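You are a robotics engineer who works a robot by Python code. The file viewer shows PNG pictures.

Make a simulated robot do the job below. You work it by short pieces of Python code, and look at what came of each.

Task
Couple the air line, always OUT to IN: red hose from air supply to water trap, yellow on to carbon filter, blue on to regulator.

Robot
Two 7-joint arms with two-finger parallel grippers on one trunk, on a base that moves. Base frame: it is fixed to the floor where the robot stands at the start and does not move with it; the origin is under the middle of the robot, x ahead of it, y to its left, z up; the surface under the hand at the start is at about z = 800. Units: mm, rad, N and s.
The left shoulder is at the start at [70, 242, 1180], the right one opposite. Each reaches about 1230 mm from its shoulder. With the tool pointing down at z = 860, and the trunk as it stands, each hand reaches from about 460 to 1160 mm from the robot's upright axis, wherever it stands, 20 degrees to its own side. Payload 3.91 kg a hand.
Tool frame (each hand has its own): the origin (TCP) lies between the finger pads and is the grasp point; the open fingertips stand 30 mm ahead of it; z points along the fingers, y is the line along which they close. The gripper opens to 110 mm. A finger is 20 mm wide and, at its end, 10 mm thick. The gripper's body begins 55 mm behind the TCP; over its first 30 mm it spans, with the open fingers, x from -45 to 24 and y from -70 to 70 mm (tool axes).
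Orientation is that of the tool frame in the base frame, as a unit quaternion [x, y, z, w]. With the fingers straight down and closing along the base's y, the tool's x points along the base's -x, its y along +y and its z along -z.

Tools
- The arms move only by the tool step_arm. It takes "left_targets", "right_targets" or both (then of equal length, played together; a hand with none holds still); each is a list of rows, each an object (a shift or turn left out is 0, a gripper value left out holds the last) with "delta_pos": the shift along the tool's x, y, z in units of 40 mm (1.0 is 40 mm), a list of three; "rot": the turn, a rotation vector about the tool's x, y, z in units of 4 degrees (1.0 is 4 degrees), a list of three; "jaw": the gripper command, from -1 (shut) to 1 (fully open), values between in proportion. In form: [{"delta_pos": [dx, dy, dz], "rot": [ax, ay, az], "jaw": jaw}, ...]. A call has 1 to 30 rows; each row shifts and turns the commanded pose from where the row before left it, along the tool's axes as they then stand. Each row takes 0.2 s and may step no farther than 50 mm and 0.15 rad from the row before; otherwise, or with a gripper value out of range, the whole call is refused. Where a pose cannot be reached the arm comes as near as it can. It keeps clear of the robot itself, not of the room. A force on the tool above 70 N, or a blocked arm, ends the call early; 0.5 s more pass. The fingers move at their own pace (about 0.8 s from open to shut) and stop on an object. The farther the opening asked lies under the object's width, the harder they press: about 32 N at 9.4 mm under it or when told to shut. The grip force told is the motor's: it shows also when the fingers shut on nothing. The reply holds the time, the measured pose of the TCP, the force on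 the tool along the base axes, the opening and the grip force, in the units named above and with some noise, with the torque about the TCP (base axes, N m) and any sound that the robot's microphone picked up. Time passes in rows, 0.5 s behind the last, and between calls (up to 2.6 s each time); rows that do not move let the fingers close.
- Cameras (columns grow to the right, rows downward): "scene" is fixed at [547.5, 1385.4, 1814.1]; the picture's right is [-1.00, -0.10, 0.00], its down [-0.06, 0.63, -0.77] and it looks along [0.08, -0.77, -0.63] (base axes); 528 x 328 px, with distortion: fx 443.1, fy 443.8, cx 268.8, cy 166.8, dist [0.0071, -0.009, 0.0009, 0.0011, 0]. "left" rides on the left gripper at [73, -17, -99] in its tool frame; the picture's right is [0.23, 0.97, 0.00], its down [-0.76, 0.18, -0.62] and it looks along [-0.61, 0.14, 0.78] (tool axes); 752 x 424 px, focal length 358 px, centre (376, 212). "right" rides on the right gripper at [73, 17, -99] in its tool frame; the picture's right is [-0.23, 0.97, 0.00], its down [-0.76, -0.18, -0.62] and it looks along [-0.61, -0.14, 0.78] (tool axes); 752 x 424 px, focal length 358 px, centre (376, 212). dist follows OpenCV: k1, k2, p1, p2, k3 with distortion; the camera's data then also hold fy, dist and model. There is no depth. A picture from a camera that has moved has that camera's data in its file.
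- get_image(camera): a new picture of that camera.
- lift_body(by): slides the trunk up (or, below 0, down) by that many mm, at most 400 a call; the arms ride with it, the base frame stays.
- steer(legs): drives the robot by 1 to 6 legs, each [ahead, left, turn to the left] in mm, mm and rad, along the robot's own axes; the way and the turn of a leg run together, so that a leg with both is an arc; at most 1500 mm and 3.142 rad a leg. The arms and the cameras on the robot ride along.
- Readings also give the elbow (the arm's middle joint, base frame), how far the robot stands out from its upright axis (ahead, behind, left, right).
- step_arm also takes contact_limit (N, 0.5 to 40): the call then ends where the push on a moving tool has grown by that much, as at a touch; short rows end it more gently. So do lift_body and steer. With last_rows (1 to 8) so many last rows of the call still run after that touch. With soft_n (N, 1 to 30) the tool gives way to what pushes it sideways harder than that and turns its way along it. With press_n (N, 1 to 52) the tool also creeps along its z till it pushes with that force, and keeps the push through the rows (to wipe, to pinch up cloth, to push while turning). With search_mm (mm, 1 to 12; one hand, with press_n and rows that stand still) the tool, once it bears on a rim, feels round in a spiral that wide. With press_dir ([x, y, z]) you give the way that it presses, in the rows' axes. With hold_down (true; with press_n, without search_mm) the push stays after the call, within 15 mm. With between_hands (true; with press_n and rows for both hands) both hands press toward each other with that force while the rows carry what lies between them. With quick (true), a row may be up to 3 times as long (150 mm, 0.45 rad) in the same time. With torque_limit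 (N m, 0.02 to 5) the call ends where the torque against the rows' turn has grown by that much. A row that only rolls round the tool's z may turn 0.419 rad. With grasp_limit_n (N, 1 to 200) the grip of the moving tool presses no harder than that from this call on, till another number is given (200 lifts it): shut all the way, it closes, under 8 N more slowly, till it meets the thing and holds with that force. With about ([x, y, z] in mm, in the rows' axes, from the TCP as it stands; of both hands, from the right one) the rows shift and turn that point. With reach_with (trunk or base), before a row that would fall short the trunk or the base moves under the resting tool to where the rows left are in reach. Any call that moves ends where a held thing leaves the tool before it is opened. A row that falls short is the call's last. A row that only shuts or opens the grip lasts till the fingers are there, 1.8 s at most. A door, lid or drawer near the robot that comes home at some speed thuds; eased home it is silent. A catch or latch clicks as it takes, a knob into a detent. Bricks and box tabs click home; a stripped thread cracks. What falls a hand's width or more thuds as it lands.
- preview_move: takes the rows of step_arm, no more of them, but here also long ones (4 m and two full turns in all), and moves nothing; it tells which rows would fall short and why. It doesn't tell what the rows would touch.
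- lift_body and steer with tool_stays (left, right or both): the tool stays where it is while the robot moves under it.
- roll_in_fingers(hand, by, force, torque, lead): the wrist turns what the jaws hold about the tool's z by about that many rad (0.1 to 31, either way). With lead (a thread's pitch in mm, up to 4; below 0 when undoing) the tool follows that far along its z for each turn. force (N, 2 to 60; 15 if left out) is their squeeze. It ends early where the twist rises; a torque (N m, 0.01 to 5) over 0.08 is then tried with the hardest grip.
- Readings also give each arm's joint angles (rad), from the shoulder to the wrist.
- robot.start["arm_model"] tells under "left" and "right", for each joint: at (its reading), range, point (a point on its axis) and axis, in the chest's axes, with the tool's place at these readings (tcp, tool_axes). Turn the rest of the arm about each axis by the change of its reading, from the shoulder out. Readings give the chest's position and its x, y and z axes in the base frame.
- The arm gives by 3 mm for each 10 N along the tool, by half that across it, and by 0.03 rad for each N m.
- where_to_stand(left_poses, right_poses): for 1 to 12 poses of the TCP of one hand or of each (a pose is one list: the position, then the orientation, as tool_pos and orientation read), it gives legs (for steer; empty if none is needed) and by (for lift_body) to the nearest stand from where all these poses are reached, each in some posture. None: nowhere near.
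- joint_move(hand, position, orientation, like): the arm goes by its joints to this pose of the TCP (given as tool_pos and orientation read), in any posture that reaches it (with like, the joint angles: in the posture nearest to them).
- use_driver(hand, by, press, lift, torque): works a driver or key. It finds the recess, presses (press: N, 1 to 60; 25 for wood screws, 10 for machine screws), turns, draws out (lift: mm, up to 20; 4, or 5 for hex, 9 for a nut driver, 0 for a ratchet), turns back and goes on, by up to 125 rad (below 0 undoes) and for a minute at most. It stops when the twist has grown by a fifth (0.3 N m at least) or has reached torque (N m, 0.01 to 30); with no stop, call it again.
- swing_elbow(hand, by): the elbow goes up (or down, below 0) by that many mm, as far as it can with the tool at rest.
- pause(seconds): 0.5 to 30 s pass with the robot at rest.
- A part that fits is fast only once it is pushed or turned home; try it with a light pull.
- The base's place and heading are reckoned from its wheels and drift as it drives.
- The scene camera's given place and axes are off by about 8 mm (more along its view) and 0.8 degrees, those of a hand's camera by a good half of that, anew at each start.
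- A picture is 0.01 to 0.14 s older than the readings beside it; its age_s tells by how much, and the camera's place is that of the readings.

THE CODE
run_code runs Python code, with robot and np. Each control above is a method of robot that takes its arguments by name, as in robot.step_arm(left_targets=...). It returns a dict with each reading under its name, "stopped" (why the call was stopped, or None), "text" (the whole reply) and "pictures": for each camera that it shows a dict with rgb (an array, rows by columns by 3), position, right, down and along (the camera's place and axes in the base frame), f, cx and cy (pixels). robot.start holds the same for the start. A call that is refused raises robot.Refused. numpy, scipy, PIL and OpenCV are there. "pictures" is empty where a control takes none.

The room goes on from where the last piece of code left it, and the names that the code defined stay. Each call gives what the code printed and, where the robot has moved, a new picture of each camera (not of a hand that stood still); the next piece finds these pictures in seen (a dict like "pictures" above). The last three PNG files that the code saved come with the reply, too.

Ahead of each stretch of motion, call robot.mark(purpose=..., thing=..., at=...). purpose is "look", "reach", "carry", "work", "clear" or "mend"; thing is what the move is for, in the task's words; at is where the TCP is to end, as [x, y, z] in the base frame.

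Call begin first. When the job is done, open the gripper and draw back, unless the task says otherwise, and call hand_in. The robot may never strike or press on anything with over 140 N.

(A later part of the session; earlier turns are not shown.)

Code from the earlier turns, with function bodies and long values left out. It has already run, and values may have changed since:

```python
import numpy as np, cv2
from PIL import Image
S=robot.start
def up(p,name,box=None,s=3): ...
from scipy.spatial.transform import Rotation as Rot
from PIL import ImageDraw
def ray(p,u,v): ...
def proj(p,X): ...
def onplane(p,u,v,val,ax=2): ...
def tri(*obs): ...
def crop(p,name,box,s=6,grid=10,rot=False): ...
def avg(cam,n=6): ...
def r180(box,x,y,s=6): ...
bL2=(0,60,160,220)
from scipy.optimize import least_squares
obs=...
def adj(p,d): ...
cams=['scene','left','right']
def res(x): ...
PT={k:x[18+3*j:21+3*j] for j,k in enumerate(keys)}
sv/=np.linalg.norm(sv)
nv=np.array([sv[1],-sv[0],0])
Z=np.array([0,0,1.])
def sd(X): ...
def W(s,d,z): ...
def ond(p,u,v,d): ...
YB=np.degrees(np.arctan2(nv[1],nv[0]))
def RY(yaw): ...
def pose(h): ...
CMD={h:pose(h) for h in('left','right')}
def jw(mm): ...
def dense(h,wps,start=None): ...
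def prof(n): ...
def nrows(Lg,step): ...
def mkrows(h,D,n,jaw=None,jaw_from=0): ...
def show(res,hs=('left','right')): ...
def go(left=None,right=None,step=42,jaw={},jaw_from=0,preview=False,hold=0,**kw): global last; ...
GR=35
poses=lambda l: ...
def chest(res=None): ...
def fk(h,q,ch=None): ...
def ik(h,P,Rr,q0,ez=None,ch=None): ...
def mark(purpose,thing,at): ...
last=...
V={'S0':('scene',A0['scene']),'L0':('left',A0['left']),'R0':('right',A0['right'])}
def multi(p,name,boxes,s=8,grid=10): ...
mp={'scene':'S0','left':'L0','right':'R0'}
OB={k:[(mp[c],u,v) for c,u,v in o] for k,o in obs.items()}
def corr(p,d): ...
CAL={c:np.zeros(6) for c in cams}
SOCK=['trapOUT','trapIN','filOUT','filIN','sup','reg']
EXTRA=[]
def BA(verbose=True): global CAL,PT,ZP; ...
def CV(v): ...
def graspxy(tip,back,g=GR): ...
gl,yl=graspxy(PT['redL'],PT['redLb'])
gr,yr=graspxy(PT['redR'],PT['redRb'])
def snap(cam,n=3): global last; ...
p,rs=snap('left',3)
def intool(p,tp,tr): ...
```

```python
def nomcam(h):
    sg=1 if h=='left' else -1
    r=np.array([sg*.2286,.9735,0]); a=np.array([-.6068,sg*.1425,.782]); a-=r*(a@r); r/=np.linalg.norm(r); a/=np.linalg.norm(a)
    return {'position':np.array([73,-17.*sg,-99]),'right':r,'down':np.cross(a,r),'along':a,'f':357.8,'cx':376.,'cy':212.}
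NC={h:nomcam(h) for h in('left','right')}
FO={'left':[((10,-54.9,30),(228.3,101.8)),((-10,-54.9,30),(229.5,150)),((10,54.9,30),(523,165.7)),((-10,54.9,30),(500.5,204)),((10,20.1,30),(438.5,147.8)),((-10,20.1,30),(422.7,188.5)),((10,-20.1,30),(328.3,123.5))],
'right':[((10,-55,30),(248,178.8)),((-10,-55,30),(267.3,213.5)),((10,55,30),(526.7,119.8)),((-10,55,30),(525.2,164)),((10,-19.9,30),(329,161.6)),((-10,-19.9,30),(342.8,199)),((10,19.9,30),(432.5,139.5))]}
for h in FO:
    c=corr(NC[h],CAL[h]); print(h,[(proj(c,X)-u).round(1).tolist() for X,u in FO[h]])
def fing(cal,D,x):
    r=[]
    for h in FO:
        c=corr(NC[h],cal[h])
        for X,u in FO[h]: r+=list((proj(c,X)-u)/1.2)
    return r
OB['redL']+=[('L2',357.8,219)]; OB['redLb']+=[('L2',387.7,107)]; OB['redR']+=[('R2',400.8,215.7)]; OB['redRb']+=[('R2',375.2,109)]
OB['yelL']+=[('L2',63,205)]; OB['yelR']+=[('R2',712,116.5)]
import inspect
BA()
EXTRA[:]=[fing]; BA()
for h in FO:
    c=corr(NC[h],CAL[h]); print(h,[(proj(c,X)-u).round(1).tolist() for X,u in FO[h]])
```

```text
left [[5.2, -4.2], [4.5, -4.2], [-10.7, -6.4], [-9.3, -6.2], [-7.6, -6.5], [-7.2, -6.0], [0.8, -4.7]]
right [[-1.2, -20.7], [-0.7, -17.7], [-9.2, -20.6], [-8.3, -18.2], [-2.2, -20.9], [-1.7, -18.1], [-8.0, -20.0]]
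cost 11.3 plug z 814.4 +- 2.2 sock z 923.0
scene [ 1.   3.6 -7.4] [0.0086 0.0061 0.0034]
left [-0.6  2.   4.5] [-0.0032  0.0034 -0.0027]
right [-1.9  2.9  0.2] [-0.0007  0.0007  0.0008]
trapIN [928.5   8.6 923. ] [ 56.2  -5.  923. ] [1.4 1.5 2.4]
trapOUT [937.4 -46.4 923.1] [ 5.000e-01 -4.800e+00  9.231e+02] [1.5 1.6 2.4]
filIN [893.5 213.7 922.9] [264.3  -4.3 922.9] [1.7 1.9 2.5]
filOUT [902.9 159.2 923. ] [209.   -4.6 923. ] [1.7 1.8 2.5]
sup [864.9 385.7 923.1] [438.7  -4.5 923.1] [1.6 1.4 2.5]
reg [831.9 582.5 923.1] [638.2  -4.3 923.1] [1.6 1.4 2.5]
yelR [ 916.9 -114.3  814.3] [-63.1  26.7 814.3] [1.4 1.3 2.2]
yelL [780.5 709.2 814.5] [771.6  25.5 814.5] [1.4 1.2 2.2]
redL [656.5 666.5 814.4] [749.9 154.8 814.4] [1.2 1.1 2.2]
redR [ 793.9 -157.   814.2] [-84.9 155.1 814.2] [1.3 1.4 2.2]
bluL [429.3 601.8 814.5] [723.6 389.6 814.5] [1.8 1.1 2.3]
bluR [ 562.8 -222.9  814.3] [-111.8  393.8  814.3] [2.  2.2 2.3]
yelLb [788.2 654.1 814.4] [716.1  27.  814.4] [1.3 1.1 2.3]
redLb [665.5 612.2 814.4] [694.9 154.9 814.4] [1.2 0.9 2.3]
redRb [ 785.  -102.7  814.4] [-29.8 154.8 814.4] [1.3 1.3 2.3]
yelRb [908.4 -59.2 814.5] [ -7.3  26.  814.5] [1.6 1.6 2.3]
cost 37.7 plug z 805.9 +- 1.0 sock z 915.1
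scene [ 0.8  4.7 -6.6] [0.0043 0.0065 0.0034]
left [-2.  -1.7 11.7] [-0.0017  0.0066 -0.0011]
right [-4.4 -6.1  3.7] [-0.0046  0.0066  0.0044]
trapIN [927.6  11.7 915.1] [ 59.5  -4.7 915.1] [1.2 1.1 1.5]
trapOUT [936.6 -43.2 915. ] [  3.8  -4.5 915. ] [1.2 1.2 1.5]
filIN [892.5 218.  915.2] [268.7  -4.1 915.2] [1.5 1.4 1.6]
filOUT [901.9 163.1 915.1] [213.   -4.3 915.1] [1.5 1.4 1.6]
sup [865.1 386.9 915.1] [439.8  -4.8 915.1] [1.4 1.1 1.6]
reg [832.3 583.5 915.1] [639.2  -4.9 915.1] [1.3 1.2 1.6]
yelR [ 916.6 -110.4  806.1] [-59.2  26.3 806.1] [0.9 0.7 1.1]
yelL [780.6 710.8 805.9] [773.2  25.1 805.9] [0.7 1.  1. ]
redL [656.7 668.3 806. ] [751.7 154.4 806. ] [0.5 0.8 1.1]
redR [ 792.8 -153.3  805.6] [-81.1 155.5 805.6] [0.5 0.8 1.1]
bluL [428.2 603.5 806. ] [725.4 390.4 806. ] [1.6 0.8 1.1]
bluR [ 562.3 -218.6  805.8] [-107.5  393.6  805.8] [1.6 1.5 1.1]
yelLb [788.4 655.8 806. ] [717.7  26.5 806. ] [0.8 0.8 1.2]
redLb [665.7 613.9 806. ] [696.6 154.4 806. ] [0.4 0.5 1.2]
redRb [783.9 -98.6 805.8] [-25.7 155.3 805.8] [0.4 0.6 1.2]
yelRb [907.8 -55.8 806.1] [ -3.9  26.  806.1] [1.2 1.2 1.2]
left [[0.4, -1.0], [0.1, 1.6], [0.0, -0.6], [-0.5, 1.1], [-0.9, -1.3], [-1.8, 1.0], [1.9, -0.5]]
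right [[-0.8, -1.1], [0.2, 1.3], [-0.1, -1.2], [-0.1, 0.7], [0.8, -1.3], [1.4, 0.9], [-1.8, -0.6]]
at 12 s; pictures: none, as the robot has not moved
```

```python
def rel(h,dv,n=1,jaw=None,hold=0,dR=None,**kw):
    # straight relative move in base axes
    global last
    p,r=CMD[h]; dv=np.array(dv,float)
    row={'delta_pos':[float(a) for a in r.inv().apply(dv/n)/40]}
    if jaw is not None: row['jaw']=float(jaw)
    rows=[dict(row) for i in range(n)]+[{'delta_pos':[0,0,0]}]*hold
    res=robot.step_arm(**{h+'_targets':rows},**kw); last=res
    CMD[h]=(p+dv,r) if not res['stopped'] else (pose(h)[0],r)
    show(res,[h]); return res
def camtcp(p,h):
    B=np.array([p['right'],p['down'],p['along']],float).T; n=NC[h]; Bn=np.array([n['right'],n['down'],n['along']]).T
    Rm=Rot.from_matrix(B@Bn.T); return np.array(p['position'])-Rm.apply(n['position']),Rm
mark('reach','red hose',[gl[0],gl[1],830])
r=rel('left',[0,0,-21],n=10,contact_limit=3)
V['L3']=('left',avg('left',3)); print(camtcp(V['L3'][1],'left')[0])
crop(V['L3'][1],'a.png',(290,80,470,280),6)
```

```text
t 14.4 stopped: stopped in row 10 (left hand): the force on the tool changed by as much as was asked; the commanded pose now lies on the row's line, as far along as the tool got
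left pos [662.3 631.2 830.3] sdz [714.2 154.9 830.3] rpy [-0.1  0.1 99.2] F [0.1, 0.4, 0.9] T [0.02, 0.0, 0.02] open 40.4 grip 0.1 cmd-meas [0. 0. 0.]
  > left joints allow a turn about the tool's z of: [5.061, -0.873]
  > stopped in row 10 (left hand): the force on the tool changed by as much as was asked; the commanded pose now lies on the row's line, as far along as the tool got
[663.41157049 632.3504274  827.88822946]
at 14 s; pictures: scene, left, a.png
```

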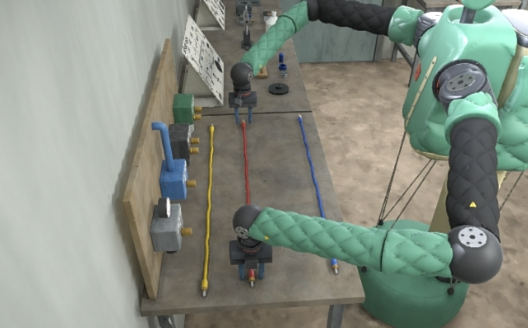

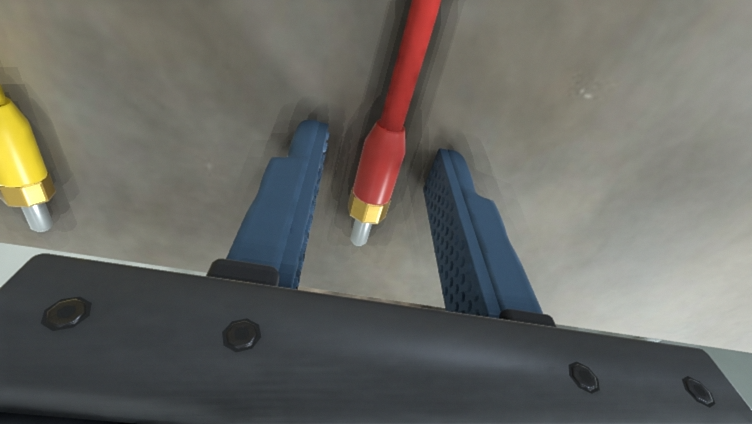

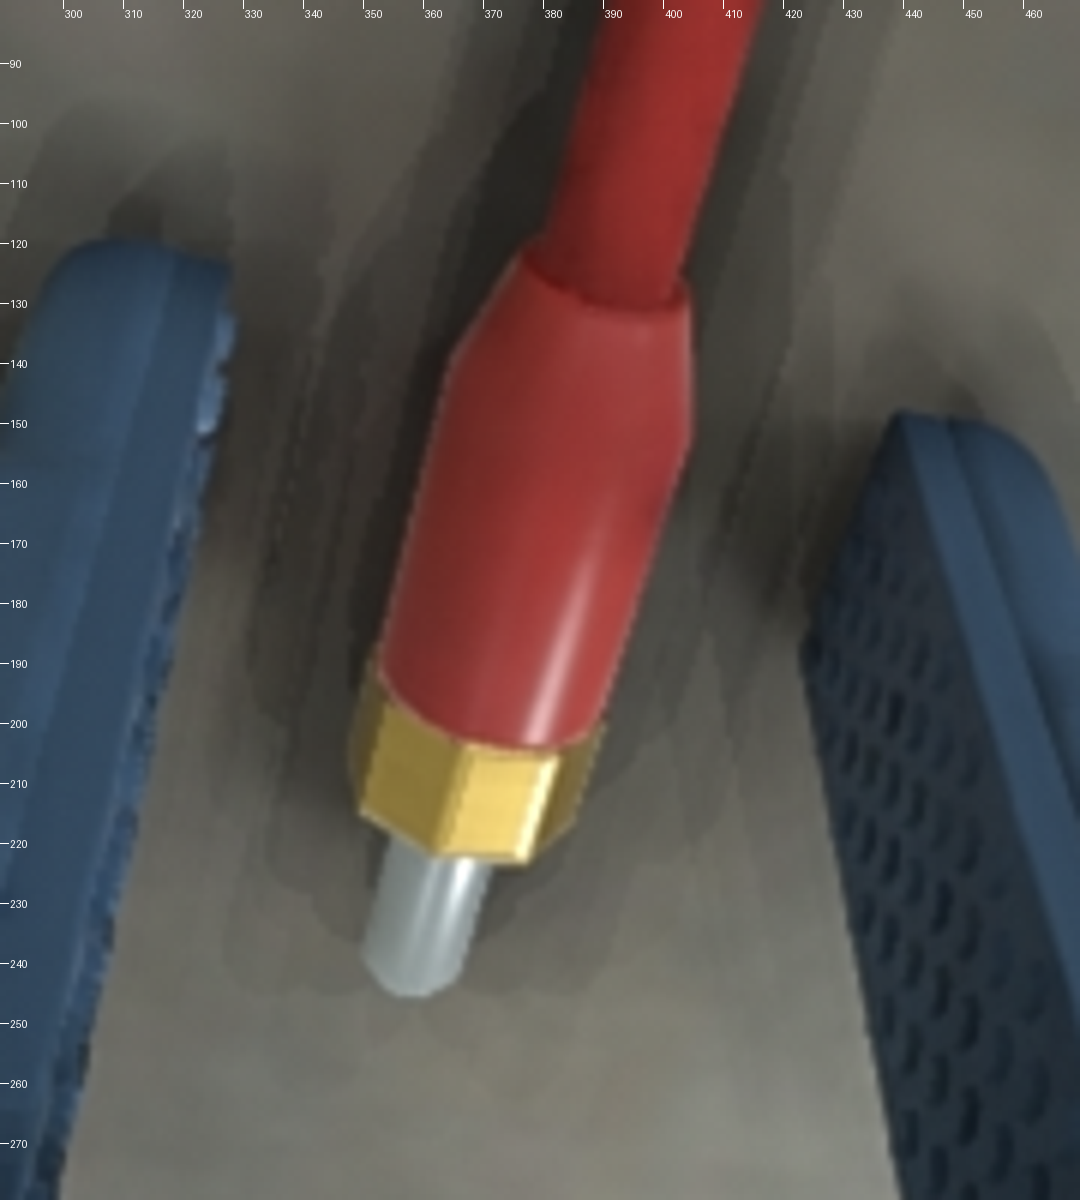

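```python
mark('reach','red hose',[gr[0],gr[1],830])
r=rel('right',[0.3,2,-18.5],n=5,contact_limit=3)
V['R3']=('right',avg('right',3)); print(camtcp(V['R3'][1],'right')[0])
last=robot.step_arm(left_targets=[{'delta_pos':[0,0,-0.7/40],'jaw':-1},{},{}],right_targets=[{'delta_pos':[0,0,-0.5/40],'jaw':-1},{},{}])
for h in CMD: CMD[h]=(pose(h)[0],CMD[h][1])
show(last)
V['L4']=('left',avg('left',3)); V['R4']=('right',avg('right',3))
crop(V['L4'][1],'a.png',(300,90,460,280),6); crop(V['R4'][1],'b.png',(300,90,460,280),6); crop(V['R3'][1],'c.png',(300,90,460,280),6)
```

```text
t 15.7 stopped: None
right pos [ 786.6 -119.9  830.3] sdz [-47.1 156.1 830.3] rpy [ -0.1   0.2 -80.5] F [-0.4, -0.9, 1.8] T [-0.01, -0.04, 0.0] open 39.6 grip 0.1 cmd-meas [ 2.  -0.4 -2.8]
  > right joints allow a turn about the tool's z of: [3.665, -2.269]
[ 787.21989935 -118.79457326  829.8792504 ]
t 16.9 stopped: None
left pos [661.6 632.6 831.3] sdz [715.7 155.4 831.3] rpy [-0.1  0.1 99.2] F [-0.5, -0.6, 1.0] T [-0.01, 0.03, 0.01] open 13.5 grip 32.2 cmd-meas [0. 0. 0.]
right pos [ 786.6 -119.   829.4] sdz [-46.2 156.  829.4] rpy [ -0.1   0.1 -80.5] F [0.7, -0.1, 0.5] T [-0.01, -0.07, 0.02] open 14.3 grip 32.3 cmd-meas [0. 0. 0.]
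  > left joints allow a turn about the tool's z of: [5.061, -0.873]
  > right joints allow a turn about the tool's z of: [3.665, -2.269]
at 17 s; pictures: scene, right, left, a.png, b.png, c.png
```

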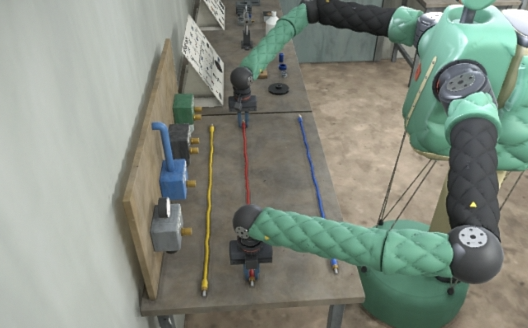

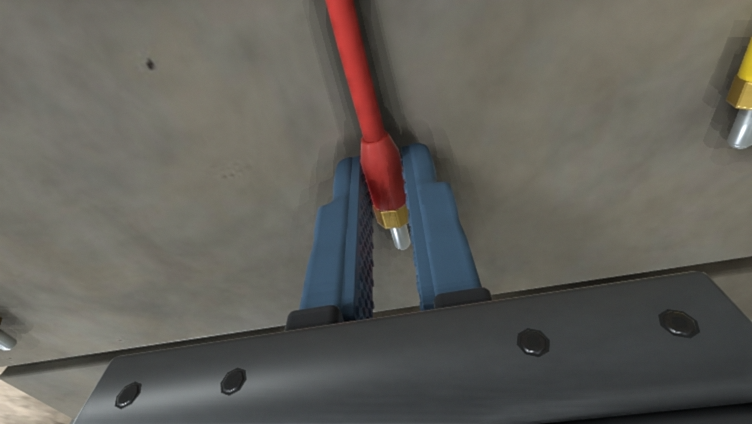

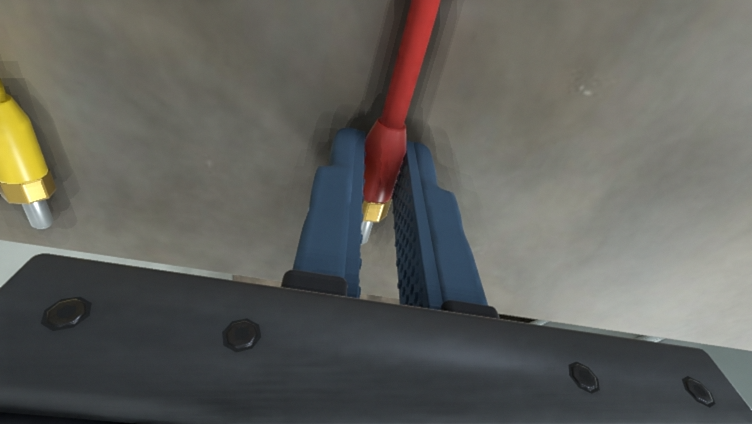

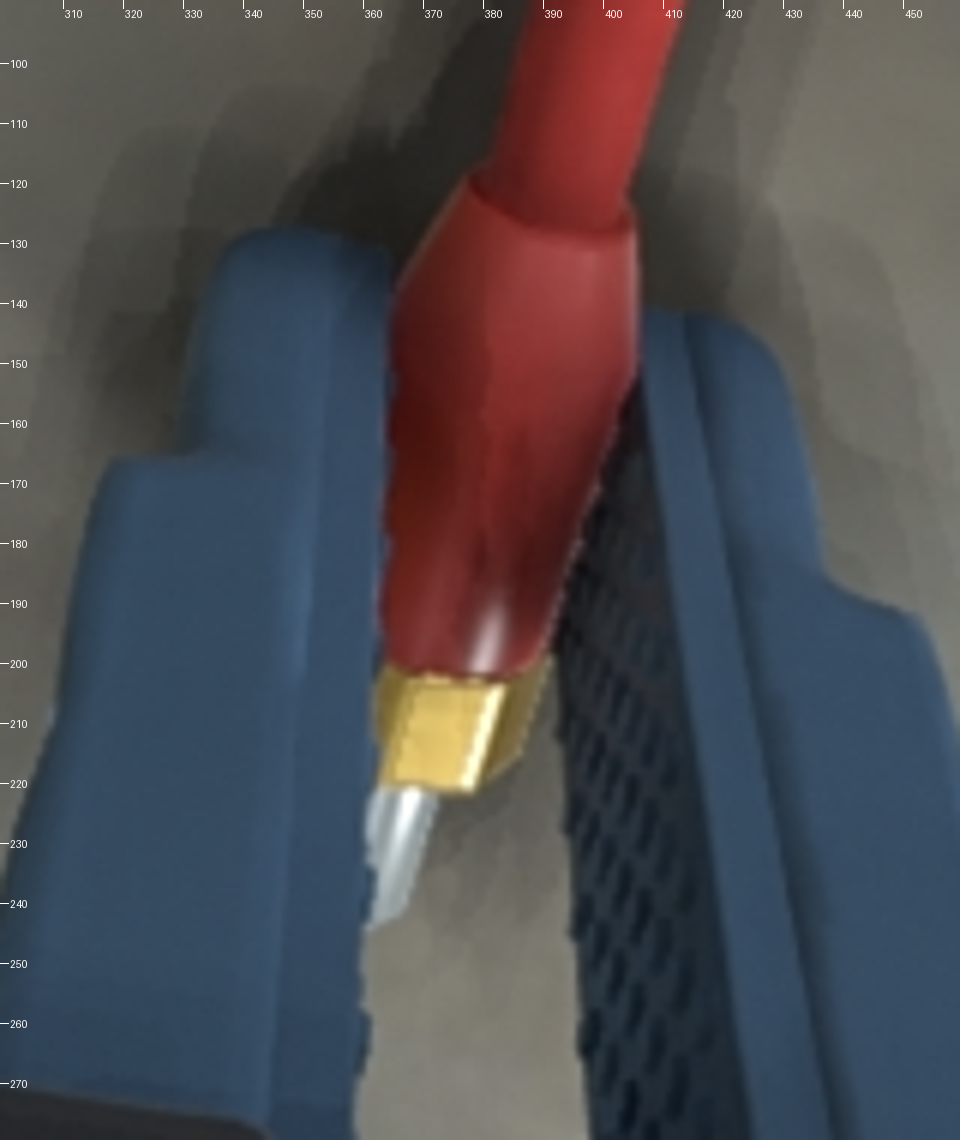

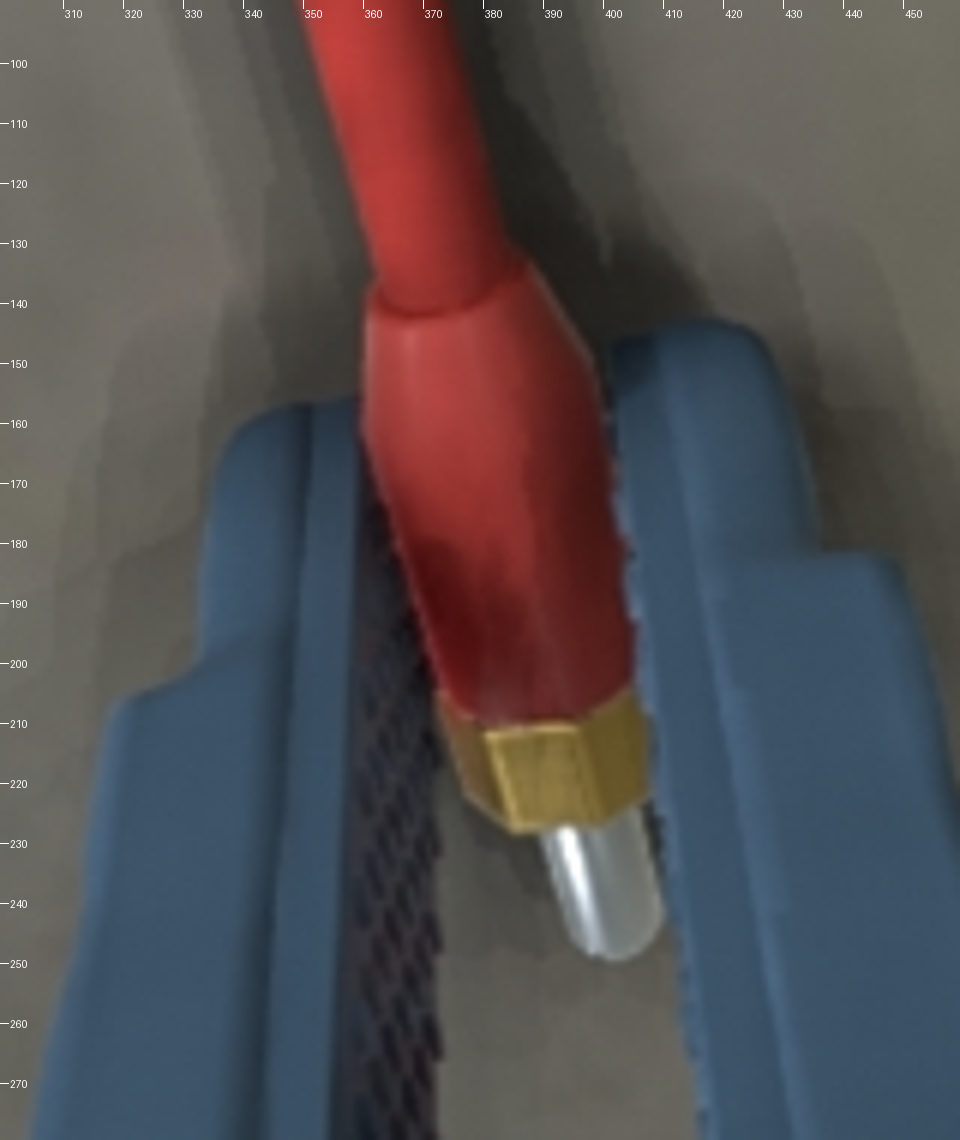

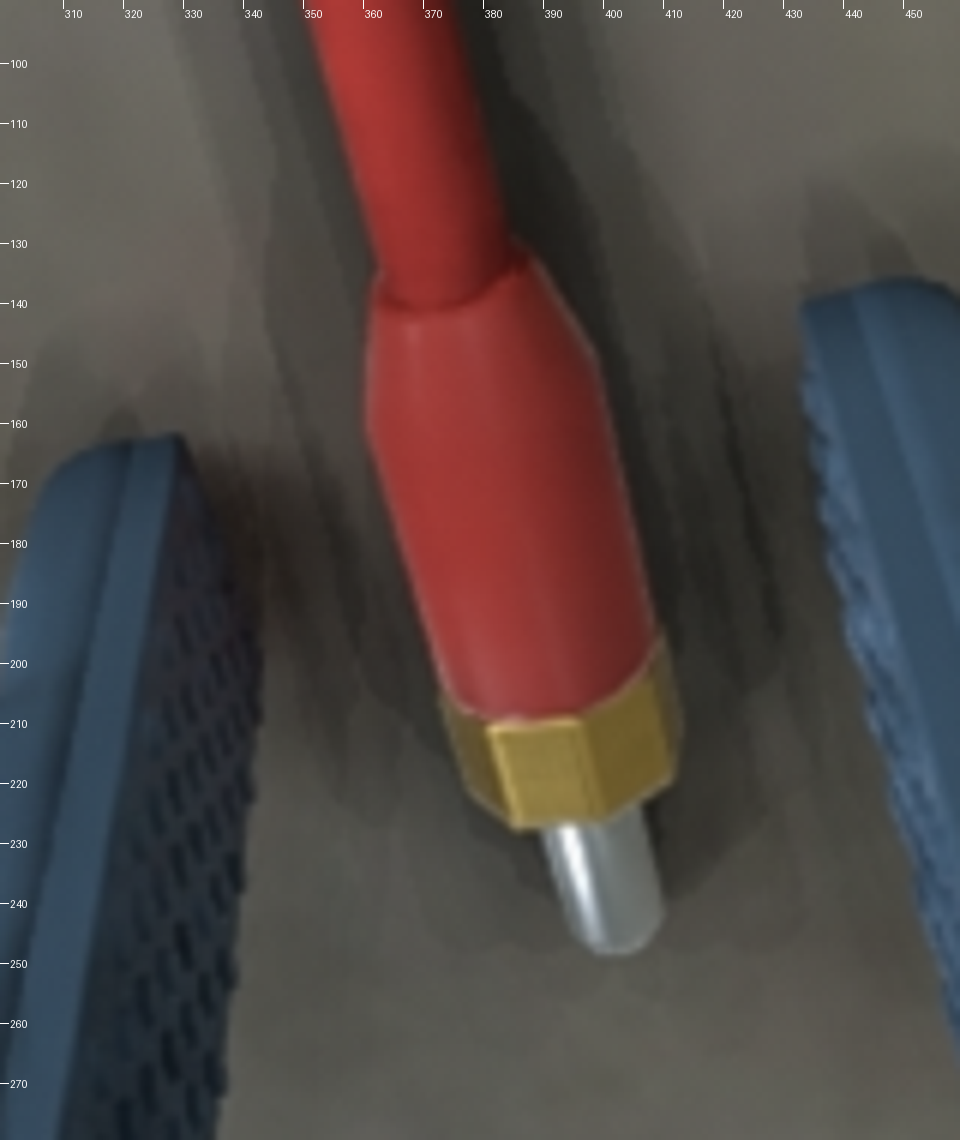

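```python
OB['redL']+=[('L3',358.3,240)]; OB['redLb']+=[('L3',390.7,124.8)]; OB['redR']+=[('R3',401.5,243.3)]; OB['redRb']+=[('R3',374.7,135)]
OB['yelL']+=[('L3',41,226.5)]
def BA(verbose=True,only=None):
    global PT,CAL,ZP,GP,VC
    keys=list(OB); vs=[v for v in V if any(v==o[0] for k in keys for o in OB[k])]
    x0=np.concatenate([np.concatenate([CAL[c] for c in cams]),[808,917,0,0,0,0],np.zeros(6*len(vs))]+[tri(*[(corr(V[c][1],CAL[V[c][0]]),u,v) for c,u,v in OB[k]])[0] for k in keys])
    o=24+6*len(vs)
    def res(x,det=False):
        cal={c:x[6*i:6*i+6] for i,c in enumerate(cams)}
        C={v:corr(V[v][1],cal[V[v][0]]+x[24+6*i:30+6*i]) for i,v in enumerate(vs)}
        r=[]
        for j,k in enumerate(keys):
            X=x[o+3*j:o+3+3*j]
            for c,u,v in OB[k]:
                e=proj(C[c],X)-[u,v]; r+=list(e/0.7)
                if det and np.abs(e).max()>1.3: print('  resid',k,c,e.round(1))
            if k[:3] in('yel','red','blu'): r.append((X[2]-x[18])/.7)
            if k in SOCK: r.append((X[2]-x[19])/.7)
        r.append((x[18]-807.8)/.8); r+=list(x[20:24]/[1.5,1,1,.7])
        for i,c in enumerate(cams):
            s=1 if c=='scene' else .7
            r+=list(cal[c][:3]/(6*s))+list(cal[c][3:]/(0.009*s))
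        for i,v in enumerate(vs):
            k=.01 if V[v][0]=='scene' else 1
            r+=list(x[24+6*i:27+6*i]/(.8*k))+list(x[27+6*i:30+6*i]/(.0015*k))
        for h in FO:
            c=corr(NC[h],cal[h])
            for X,u in FO[h]:
                X=np.array(X,float); X=X+[np.sign(X[0])*x[20]+x[23],np.sign(X[1])*x[21],x[22]]
                e=proj(c,X)-u; r+=list(e/1.)
                if det and np.abs(e).max()>1.5: print('  fing',h,X.round(1),e.round(1))
        return np.array(r)
    so=least_squares(res,x0,x_scale='jac'); x=so.x; res(x,verbose)
    cov=np.linalg.inv(so.jac.T@so.jac); sg=np.sqrt(np.diag(cov))
    CAL={c:x[6*i:6*i+6] for i,c in enumerate(cams)}; ZP=x[18]; GP=x[20:24]
    VC={v:x[24+6*i:30+6*i] for i,v in enumerate(vs)}
    PT={k:x[o+3*j:o+3+3*j] for j,k in enumerate(keys)}
    if verbose:
        print('cost',round(so.cost,1),'plug z',x[18].round(1),'sock z',x[19].round(1),'+-',sg[19].round(1),'finger',GP.round(1))
        for c in cams: print(c,CAL[c][:3].round(1),CAL[c][3:].round(4))
        for j,k in enumerate(keys):
            if only is None or k in only: print(k,PT[k].round(1),sd(PT[k]).round(1),sg[o+3*j:o+3+3*j].round(1))
np.set_printoptions(suppress=True)
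BA()
def HC(h): return corr(NC[h],CAL[h])
for h,t,b in(('left',(359.5,238),(391.5,122)),('right',(401.5,244),(374,136))):
    print(h,onplane(HC(h),*t,21.3).round(1),onplane(HC(h),*b,21.3).round(1))
```

```text
cost 18.6 plug z 807.8 sock z 917.2 +- 1.4 finger [-0.3  0.8 -0.6 -0.6]
scene [ 0.3  4.6 -8.6] [0.0052 0.0068 0.0037]
left [-2.2 -0.7  9.7] [-0.0032  0.007  -0.0014]
right [-4.4 -5.2  1.4] [-0.0062  0.0067  0.0047]
trapIN [928.   11.9 917.2] [ 59.6  -5.1 917.2] [1.3 1.2 1.4]
trapOUT [937.  -43.  917.2] [  3.9  -4.9 917.2] [1.3 1.2 1.4]
filIN [892.9 218.4 917.3] [269.   -4.5 917.3] [1.6 1.5 1.5]
filOUT [902.3 163.4 917.3] [213.3  -4.7 917.3] [1.5 1.4 1.5]
sup [865.4 387.1 917.2] [439.9  -5.2 917.2] [1.4 1.2 1.5]
reg [832.6 583.8 917.2] [639.4  -5.2 917.2] [1.3 1.3 1.5]
yelR [ 917.2 -110.6  807.9] [-59.5  25.8 807.9] [1.  0.9 0.9]
yelL [781.1 711.2 807.8] [773.6  24.6 807.8] [0.8 1.  0.9]
redL [657.1 668.5 807.6] [751.9 153.9 807.6] [0.6 0.9 0.9]
redR [ 792.9 -153.5  807.5] [-81.3 155.5 807.5] [0.6 1.  0.9]
bluL [428.3 603.5 807.9] [725.5 390.3 807.9] [1.7 1.  1. ]
bluR [ 561.5 -219.1  807.7] [-107.8  394.5  807.7] [1.8 1.7 1. ]
yelLb [788.9 656.1 807.8] [717.9  26.  807.8] [0.8 0.9 1. ]
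redLb [666.2 614.2 808. ] [696.8 153.9 808. ] [0.5 0.7 1. ]
redRb [784.1 -98.8 807.9] [-25.9 155.1 807.9] [0.5 0.8 1. ]
yelRb [908.4 -55.7 807.9] [ -3.9  25.4 807.9] [1.3 1.2 1. ]
left [-35.8   0.2  21.3] [18.4 -0.3 21.3]
right [-34.9  -0.1  21.3] [19.7  0.2 21.3]
at 17 s; pictures: none, as the robot has not moved
```

```python
TIP={'left':np.array([-35.8,0,21.3]),'right':np.array([-35.0,0,21.3])}
def front(h,sock,off=0,ds=0,dz=0,yaw=None):
    r=RY(YB if yaw is None else yaw); X=PT[sock] if isinstance(sock,str) else sock
    return (X-nv*off+sv*ds+Z*dz-r.apply(TIP[h]),r)
wl=[(W(690,150,885),RY(YB+78)),(W(590,110,960),RY(YB+35)),front('left','sup',28,55,35)]
wr=[(W(-42,152,885),RY(YB-78)),(W(-22,110,960),RY(YB-35)),front('right','trapIN',28,-55,35)]
go(left=wl,right=wr,step=30,preview=True)
mark('carry','red hose',front('left','sup',10)[0])
go(left=wl,right=wr,step=30)
V['L5']=('left',avg('left',3)); V['R5']=('right',avg('right',3))
```

```text
20 every row is in reach
t 21.5 stopped: None
left pos [793.2 430.3 972.2] sdz [494.5  58.9 972.2] rpy [-0.2  0.   9.4] F [-0.2, 0.3, -0.8] T [-0.01, -0.01, 0.01] open 13.5 grip 32.1 cmd-meas [0.2 0.5 1.3]
right pos [874.9 -54.6 974.3] sdz [  2.7  58.3 974.3] rpy [0.  0.2 9.6] F [-0.4, 0.7, -0.5] T [0.02, -0.04, -0.01] open 14.3 grip 31.8 cmd-meas [ 0.   1.9 -0.8]
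  > left joints allow a turn about the tool's z of: [3.665, -2.269]
  > right joints allow a turn about the tool's z of: [5.585, -0.524]
at 22 s; pictures: scene, right, left
```

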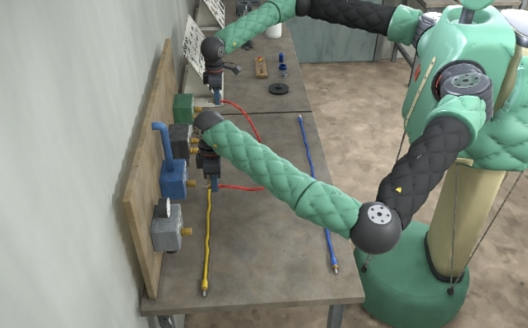

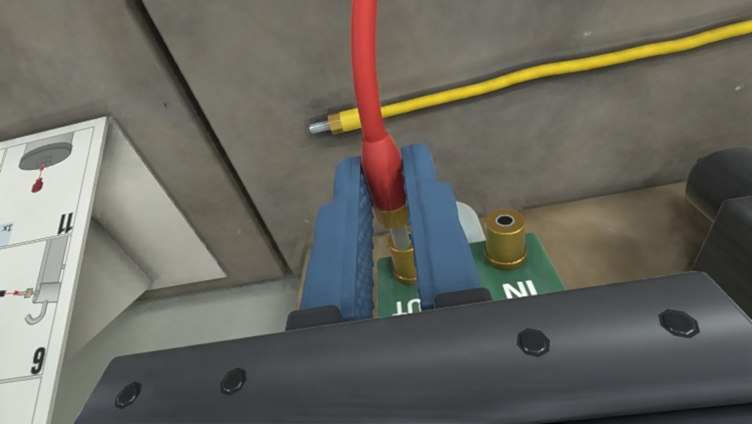

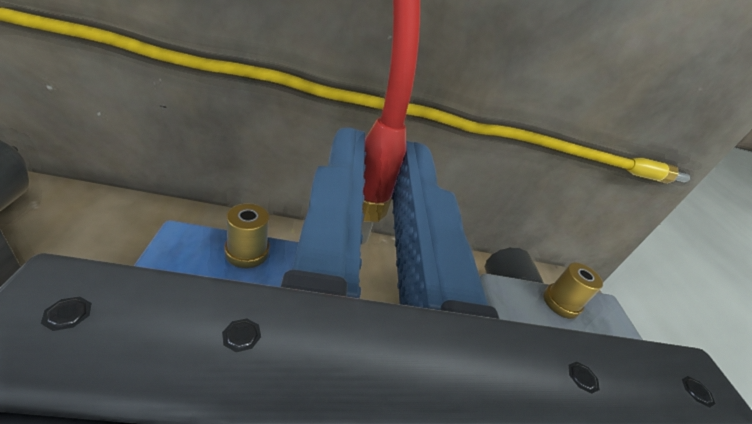

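```python
multi(V['L5'][1],'a.png',[(220,195,278,275),(540,255,610,325)],11)
multi(V['R5'][1],'b.png',[(478,200,535,275),(365,190,430,290)],11)
multi(V['L5'][1],'c.png',[(350,105,420,255),(625,145,700,195)],8)
for v,k in(('L5','sup'),('L5','reg'),('L5','yelL'),('R5','trapIN'),('R5','trapOUT'),('R5','yelR')): print(v,k,proj(CV(v),PT[k]).round(1))
```

```text
L5 sup [248.  217.3]
L5 reg [586.4 276.3]
L5 yelL [687.7 179.3]
R5 trapIN [503.  217.4]
R5 trapOUT [404.2 234.4]
R5 yelR [308.2 126.7]
at 22 s; pictures: a.png, b.png, c.png
```

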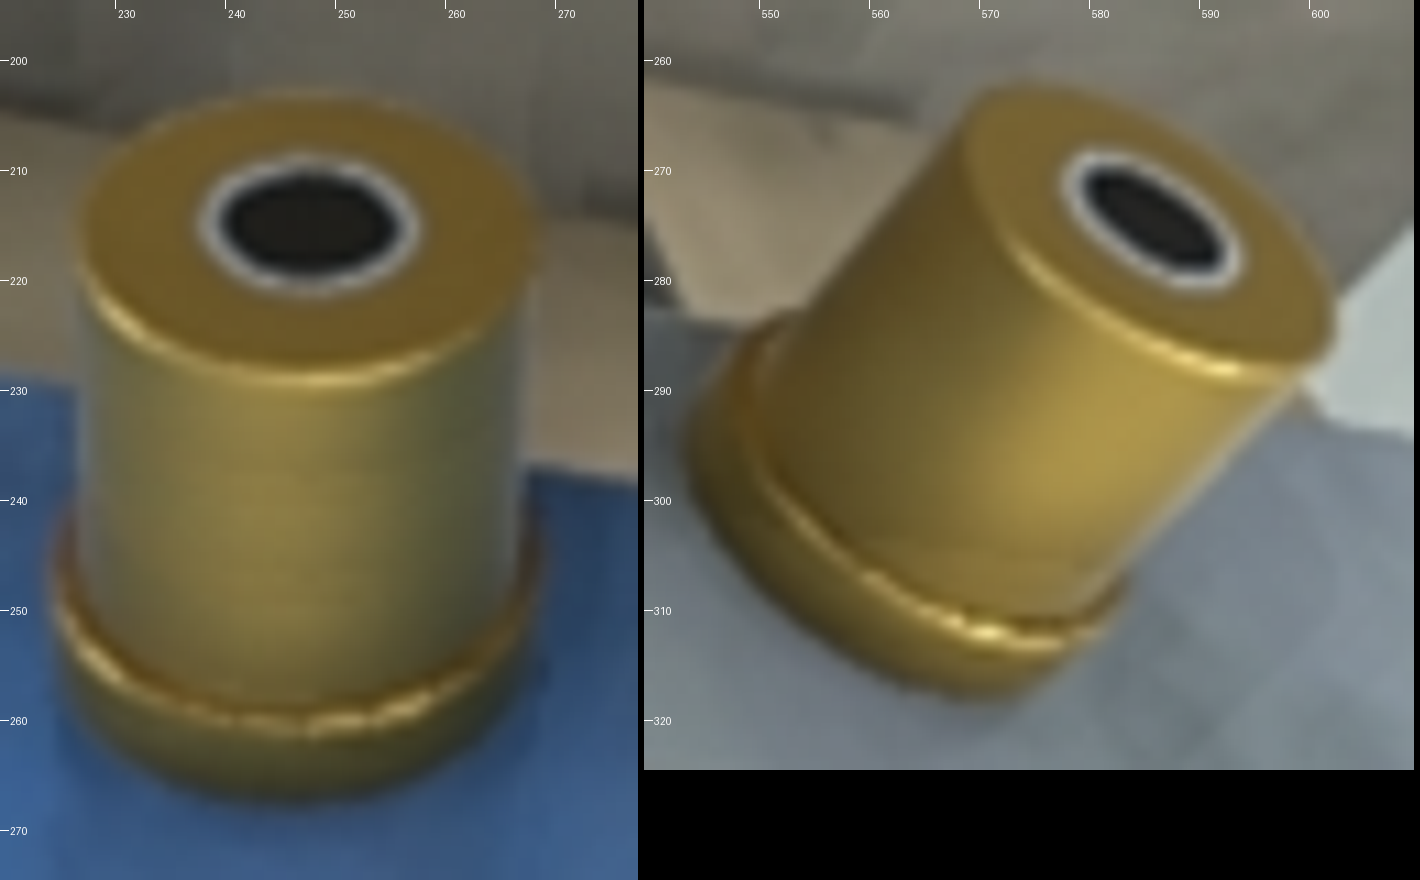

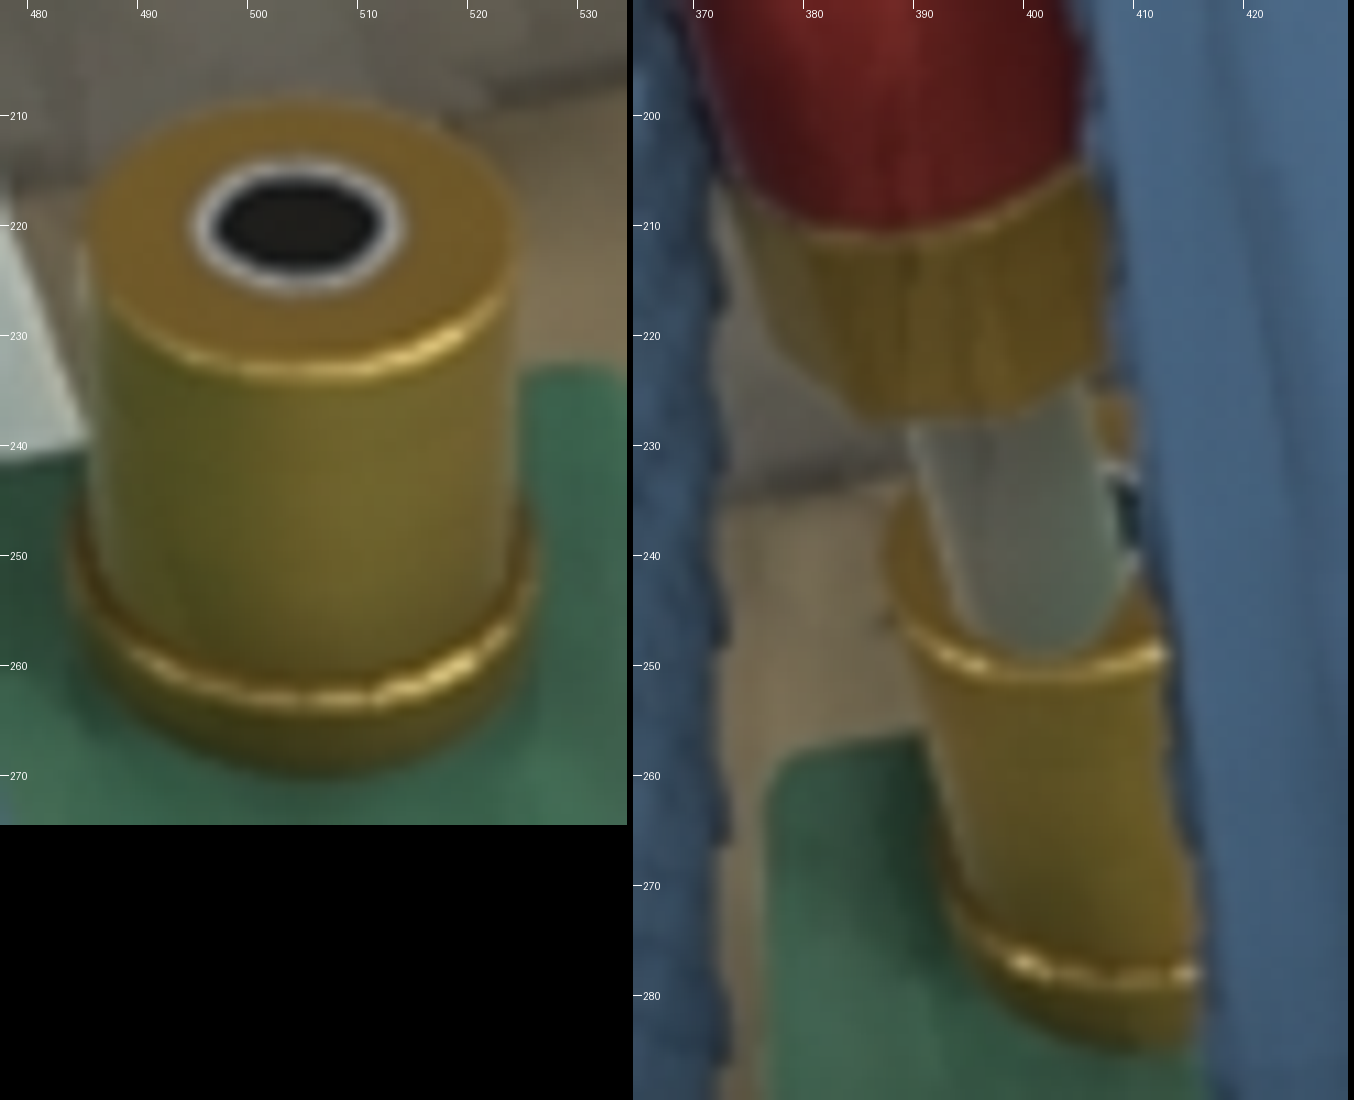

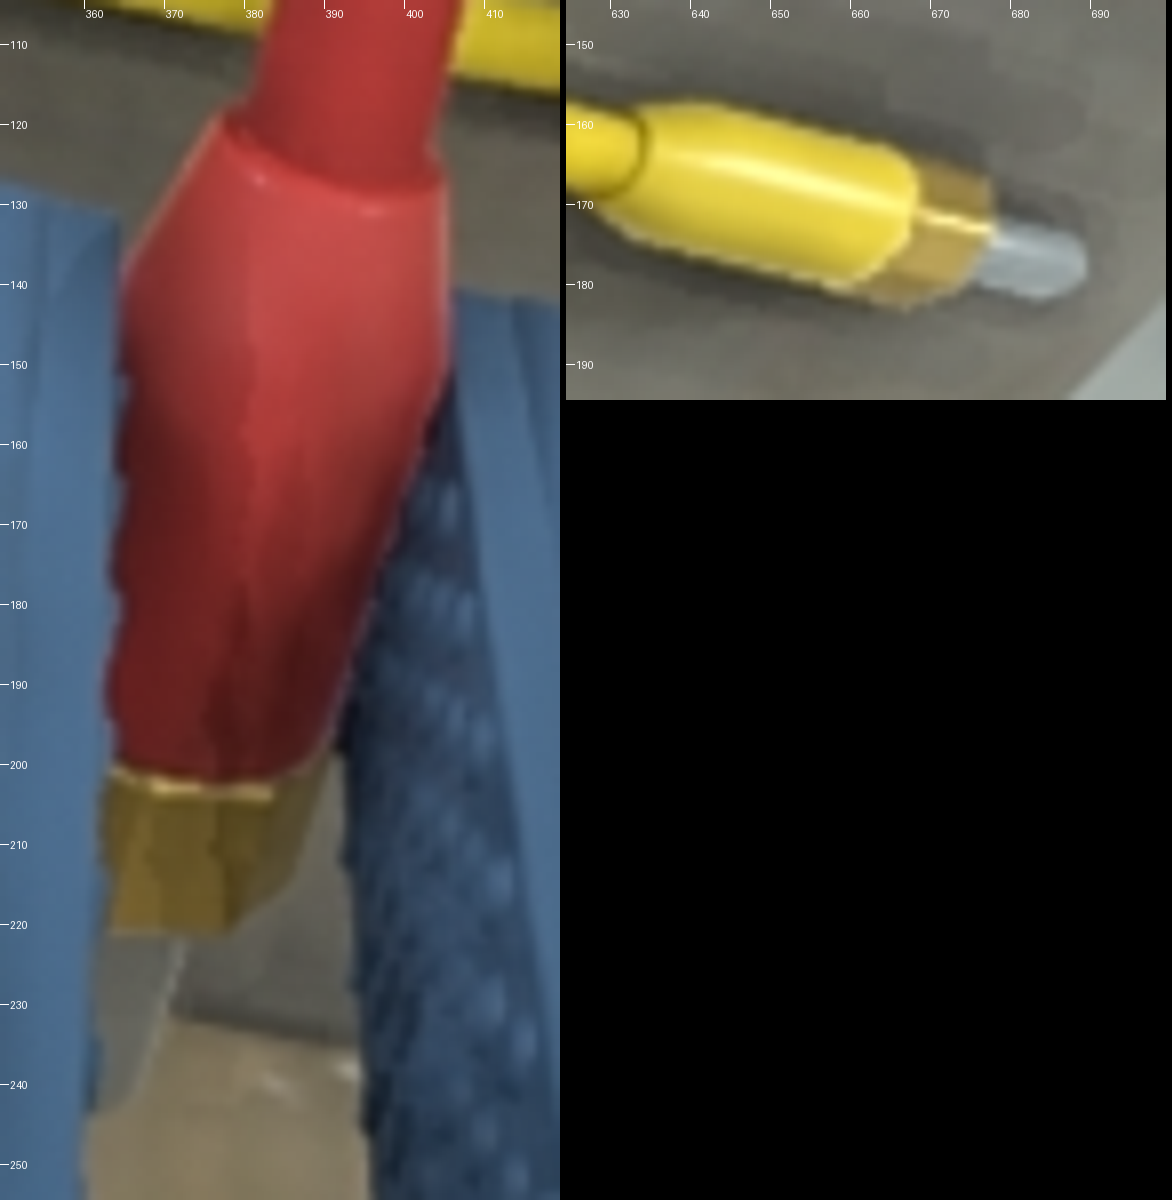

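```python
OB['sup']+=[('L5',247.6,214.8)]; OB['reg']+=[('L5',585.9,274.5)]; OB['yelL']+=[('L5',686.5,177.7)]; OB['yelLb']+=[('L5',629,162.7)]
OB['trapIN']+=[('R5',504.6,220.0)]; OB['yelR']+=[('R5',309.5,128.5)]
BA(only=SOCK+['yelL'])
def sync(h,p=None):
    # best guess of the true pose: mean of the reading and the camera's place
    a=pose(h)[0]
    if p is not None: a=(a+camtcp(p,h)[0])/2
    CMD[h]=(a,CMD[h][1])
for h,v in(('left','L5'),('right','R5')):
    print(h,CMD[h][0].round(1),pose(h)[0],camtcp(V[v][1],h)[0].round(1),VC[v].round(3))
def local(h,v,u,z):
    # socket mouth in the tool frame from one hand picture, the mouth's height known
    c=CV(v); X=onplane(c,*u,z); tp,tr=camtcp(V[v][1],h); return X,tp
print(local('left','L5',(247.6,214.8),PT['sup'][2]),local('right','R5',(504.6,220),PT['trapIN'][2]))
```

```text
cost 22.3 plug z 807.7 sock z 917.7 +- 1.1 finger [-0.3  0.9 -0.7 -0.4]
scene [ 0.9  4.  -8.8] [0.005  0.0065 0.0036]
left [-2.3 -0.9  9.3] [-0.0044  0.0077 -0.0013]
right [-4.5 -5.3  1. ] [-0.0061  0.007   0.0046]
trapIN [928.1  12.3 917.8] [ 60.   -5.3 917.8] [1.  0.7 1.1]
trapOUT [937.  -42.7 917.6] [  4.3  -5.  917.6] [1.2 1.1 1.2]
filIN [892.8 218.6 917.7] [269.3  -4.4 917.7] [1.4 1.4 1.2]
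filOUT [902.2 163.7 917.7] [213.6  -4.6 917.7] [1.4 1.4 1.2]
sup [864.7 387.1 917.6] [440.1  -4.5 917.6] [1.1 0.7 1.2]
reg [832.2 583.9 917.7] [639.6  -4.9 917.7] [0.9 1.1 1.1]
yelL [781.  711.  807.9] [773.4  24.7 807.9] [0.7 1.  0.9]
left [793.4 430.8 973.5] [793.2 430.3 972.2] [793.4 430.4 970.5] [ 0.316  0.901 -0.185 -0.001  0.     0.   ]
right [874.9 -52.7 973.5] [874.9 -54.6 974.3] [875.3 -52.3 975. ] [-0.368 -0.666 -0.056  0.001 -0.    -0.   ]
(array([863.41658107, 386.60247491, 917.56044831]), array([793.36656389, 430.43897377, 970.50490631])) (array([929.35814784,  12.97058992, 917.78350971]), array([875.32116587, -52.29374522, 975.04692795]))
at 22 s; pictures: none, as the robot has not moved
```

```python
CMD['left']=(np.array([793.3,430.5,971.7]),CMD['left'][1]); CMD['right']=(np.array([875.0,-53.2,974.3]),CMD['right'][1])
mark('carry','red hose',front('left','sup',7)[0])
go(left=[front('left','sup',20,12,7),front('left','sup',7)],right=[front('right','trapIN',20,-12,7),front('right','trapIN',7)],step=18)
V['L6']=('left',avg('left',3)); V['R6']=('right',avg('right',3))
def overlay(v,name,box,pts,s=10):
    crop(V[v][1],name,box,s); im=Image.open(name).copy(); d=ImageDraw.Draw(im)
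    for (u,w),col in pts:
        x_,y_=(u-box[0]+.5)*s,(w-box[1]+.5)*s; d.ellipse([x_-2,y_-2,x_+2,y_+2],fill=col)
    im.save(name)
def ring(h,off,rad,n=40): return [proj(HC(h),TIP[h]+[-off,rad*np.cos(a),rad*np.sin(a)]) for a in np.linspace(0,2*np.pi,n,endpoint=False)]
def check(h,v,name,off):
    box=(320,195,410,315) if h=='left' else (355,195,445,315)
    overlay(v,name,box,[(u,'lime') for u in ring(h,off,11)+ring(h,off,4.3,20)]+[(u,'cyan') for u in ring(h,off+25,12.5)]+[(u,'red') for u in ring(h,0,3.5,16)],8)
    print(h,'cam tcp',sd(camtcp(V[v][1],h)[0]).round(1),'cmd',sd(CMD[h][0]).round(1))
check('left','L6','a.png',7); check('right','R6','b.png',7)
```

```text
t 23.2 stopped: None
left pos [822.9 379.5 939. ] sdz [439.5  38.  939. ] rpy [-0.2  0.   9.5] F [0.1, -0.4, 0.6] T [-0.03, -0.02, 0.03] open 13.5 grip 31.6 cmd-meas [-0.4  0.6 -0.1]
right pos [884.8   4.5 938.2] sdz [ 59.4  38.7 938.2] rpy [0.  0.2 9.5] F [-1.3, 0.2, -1.1] T [-0.03, 0.02, -0.01] open 14.3 grip 32.0 cmd-meas [1.9 0.9 0.9]
  > left joints allow a turn about the tool's z of: [3.84, -2.094]
  > right joints allow a turn about the tool's z of: [5.236, -0.698]
left cam tcp [439.7  38.1 937.7] cmd [440.1  38.3 938.9]
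right cam tcp [ 59.8  38.5 938.1] cmd [ 60.   36.7 939.1]
at 23 s; pictures: scene, right, left, a.png, b.png
```

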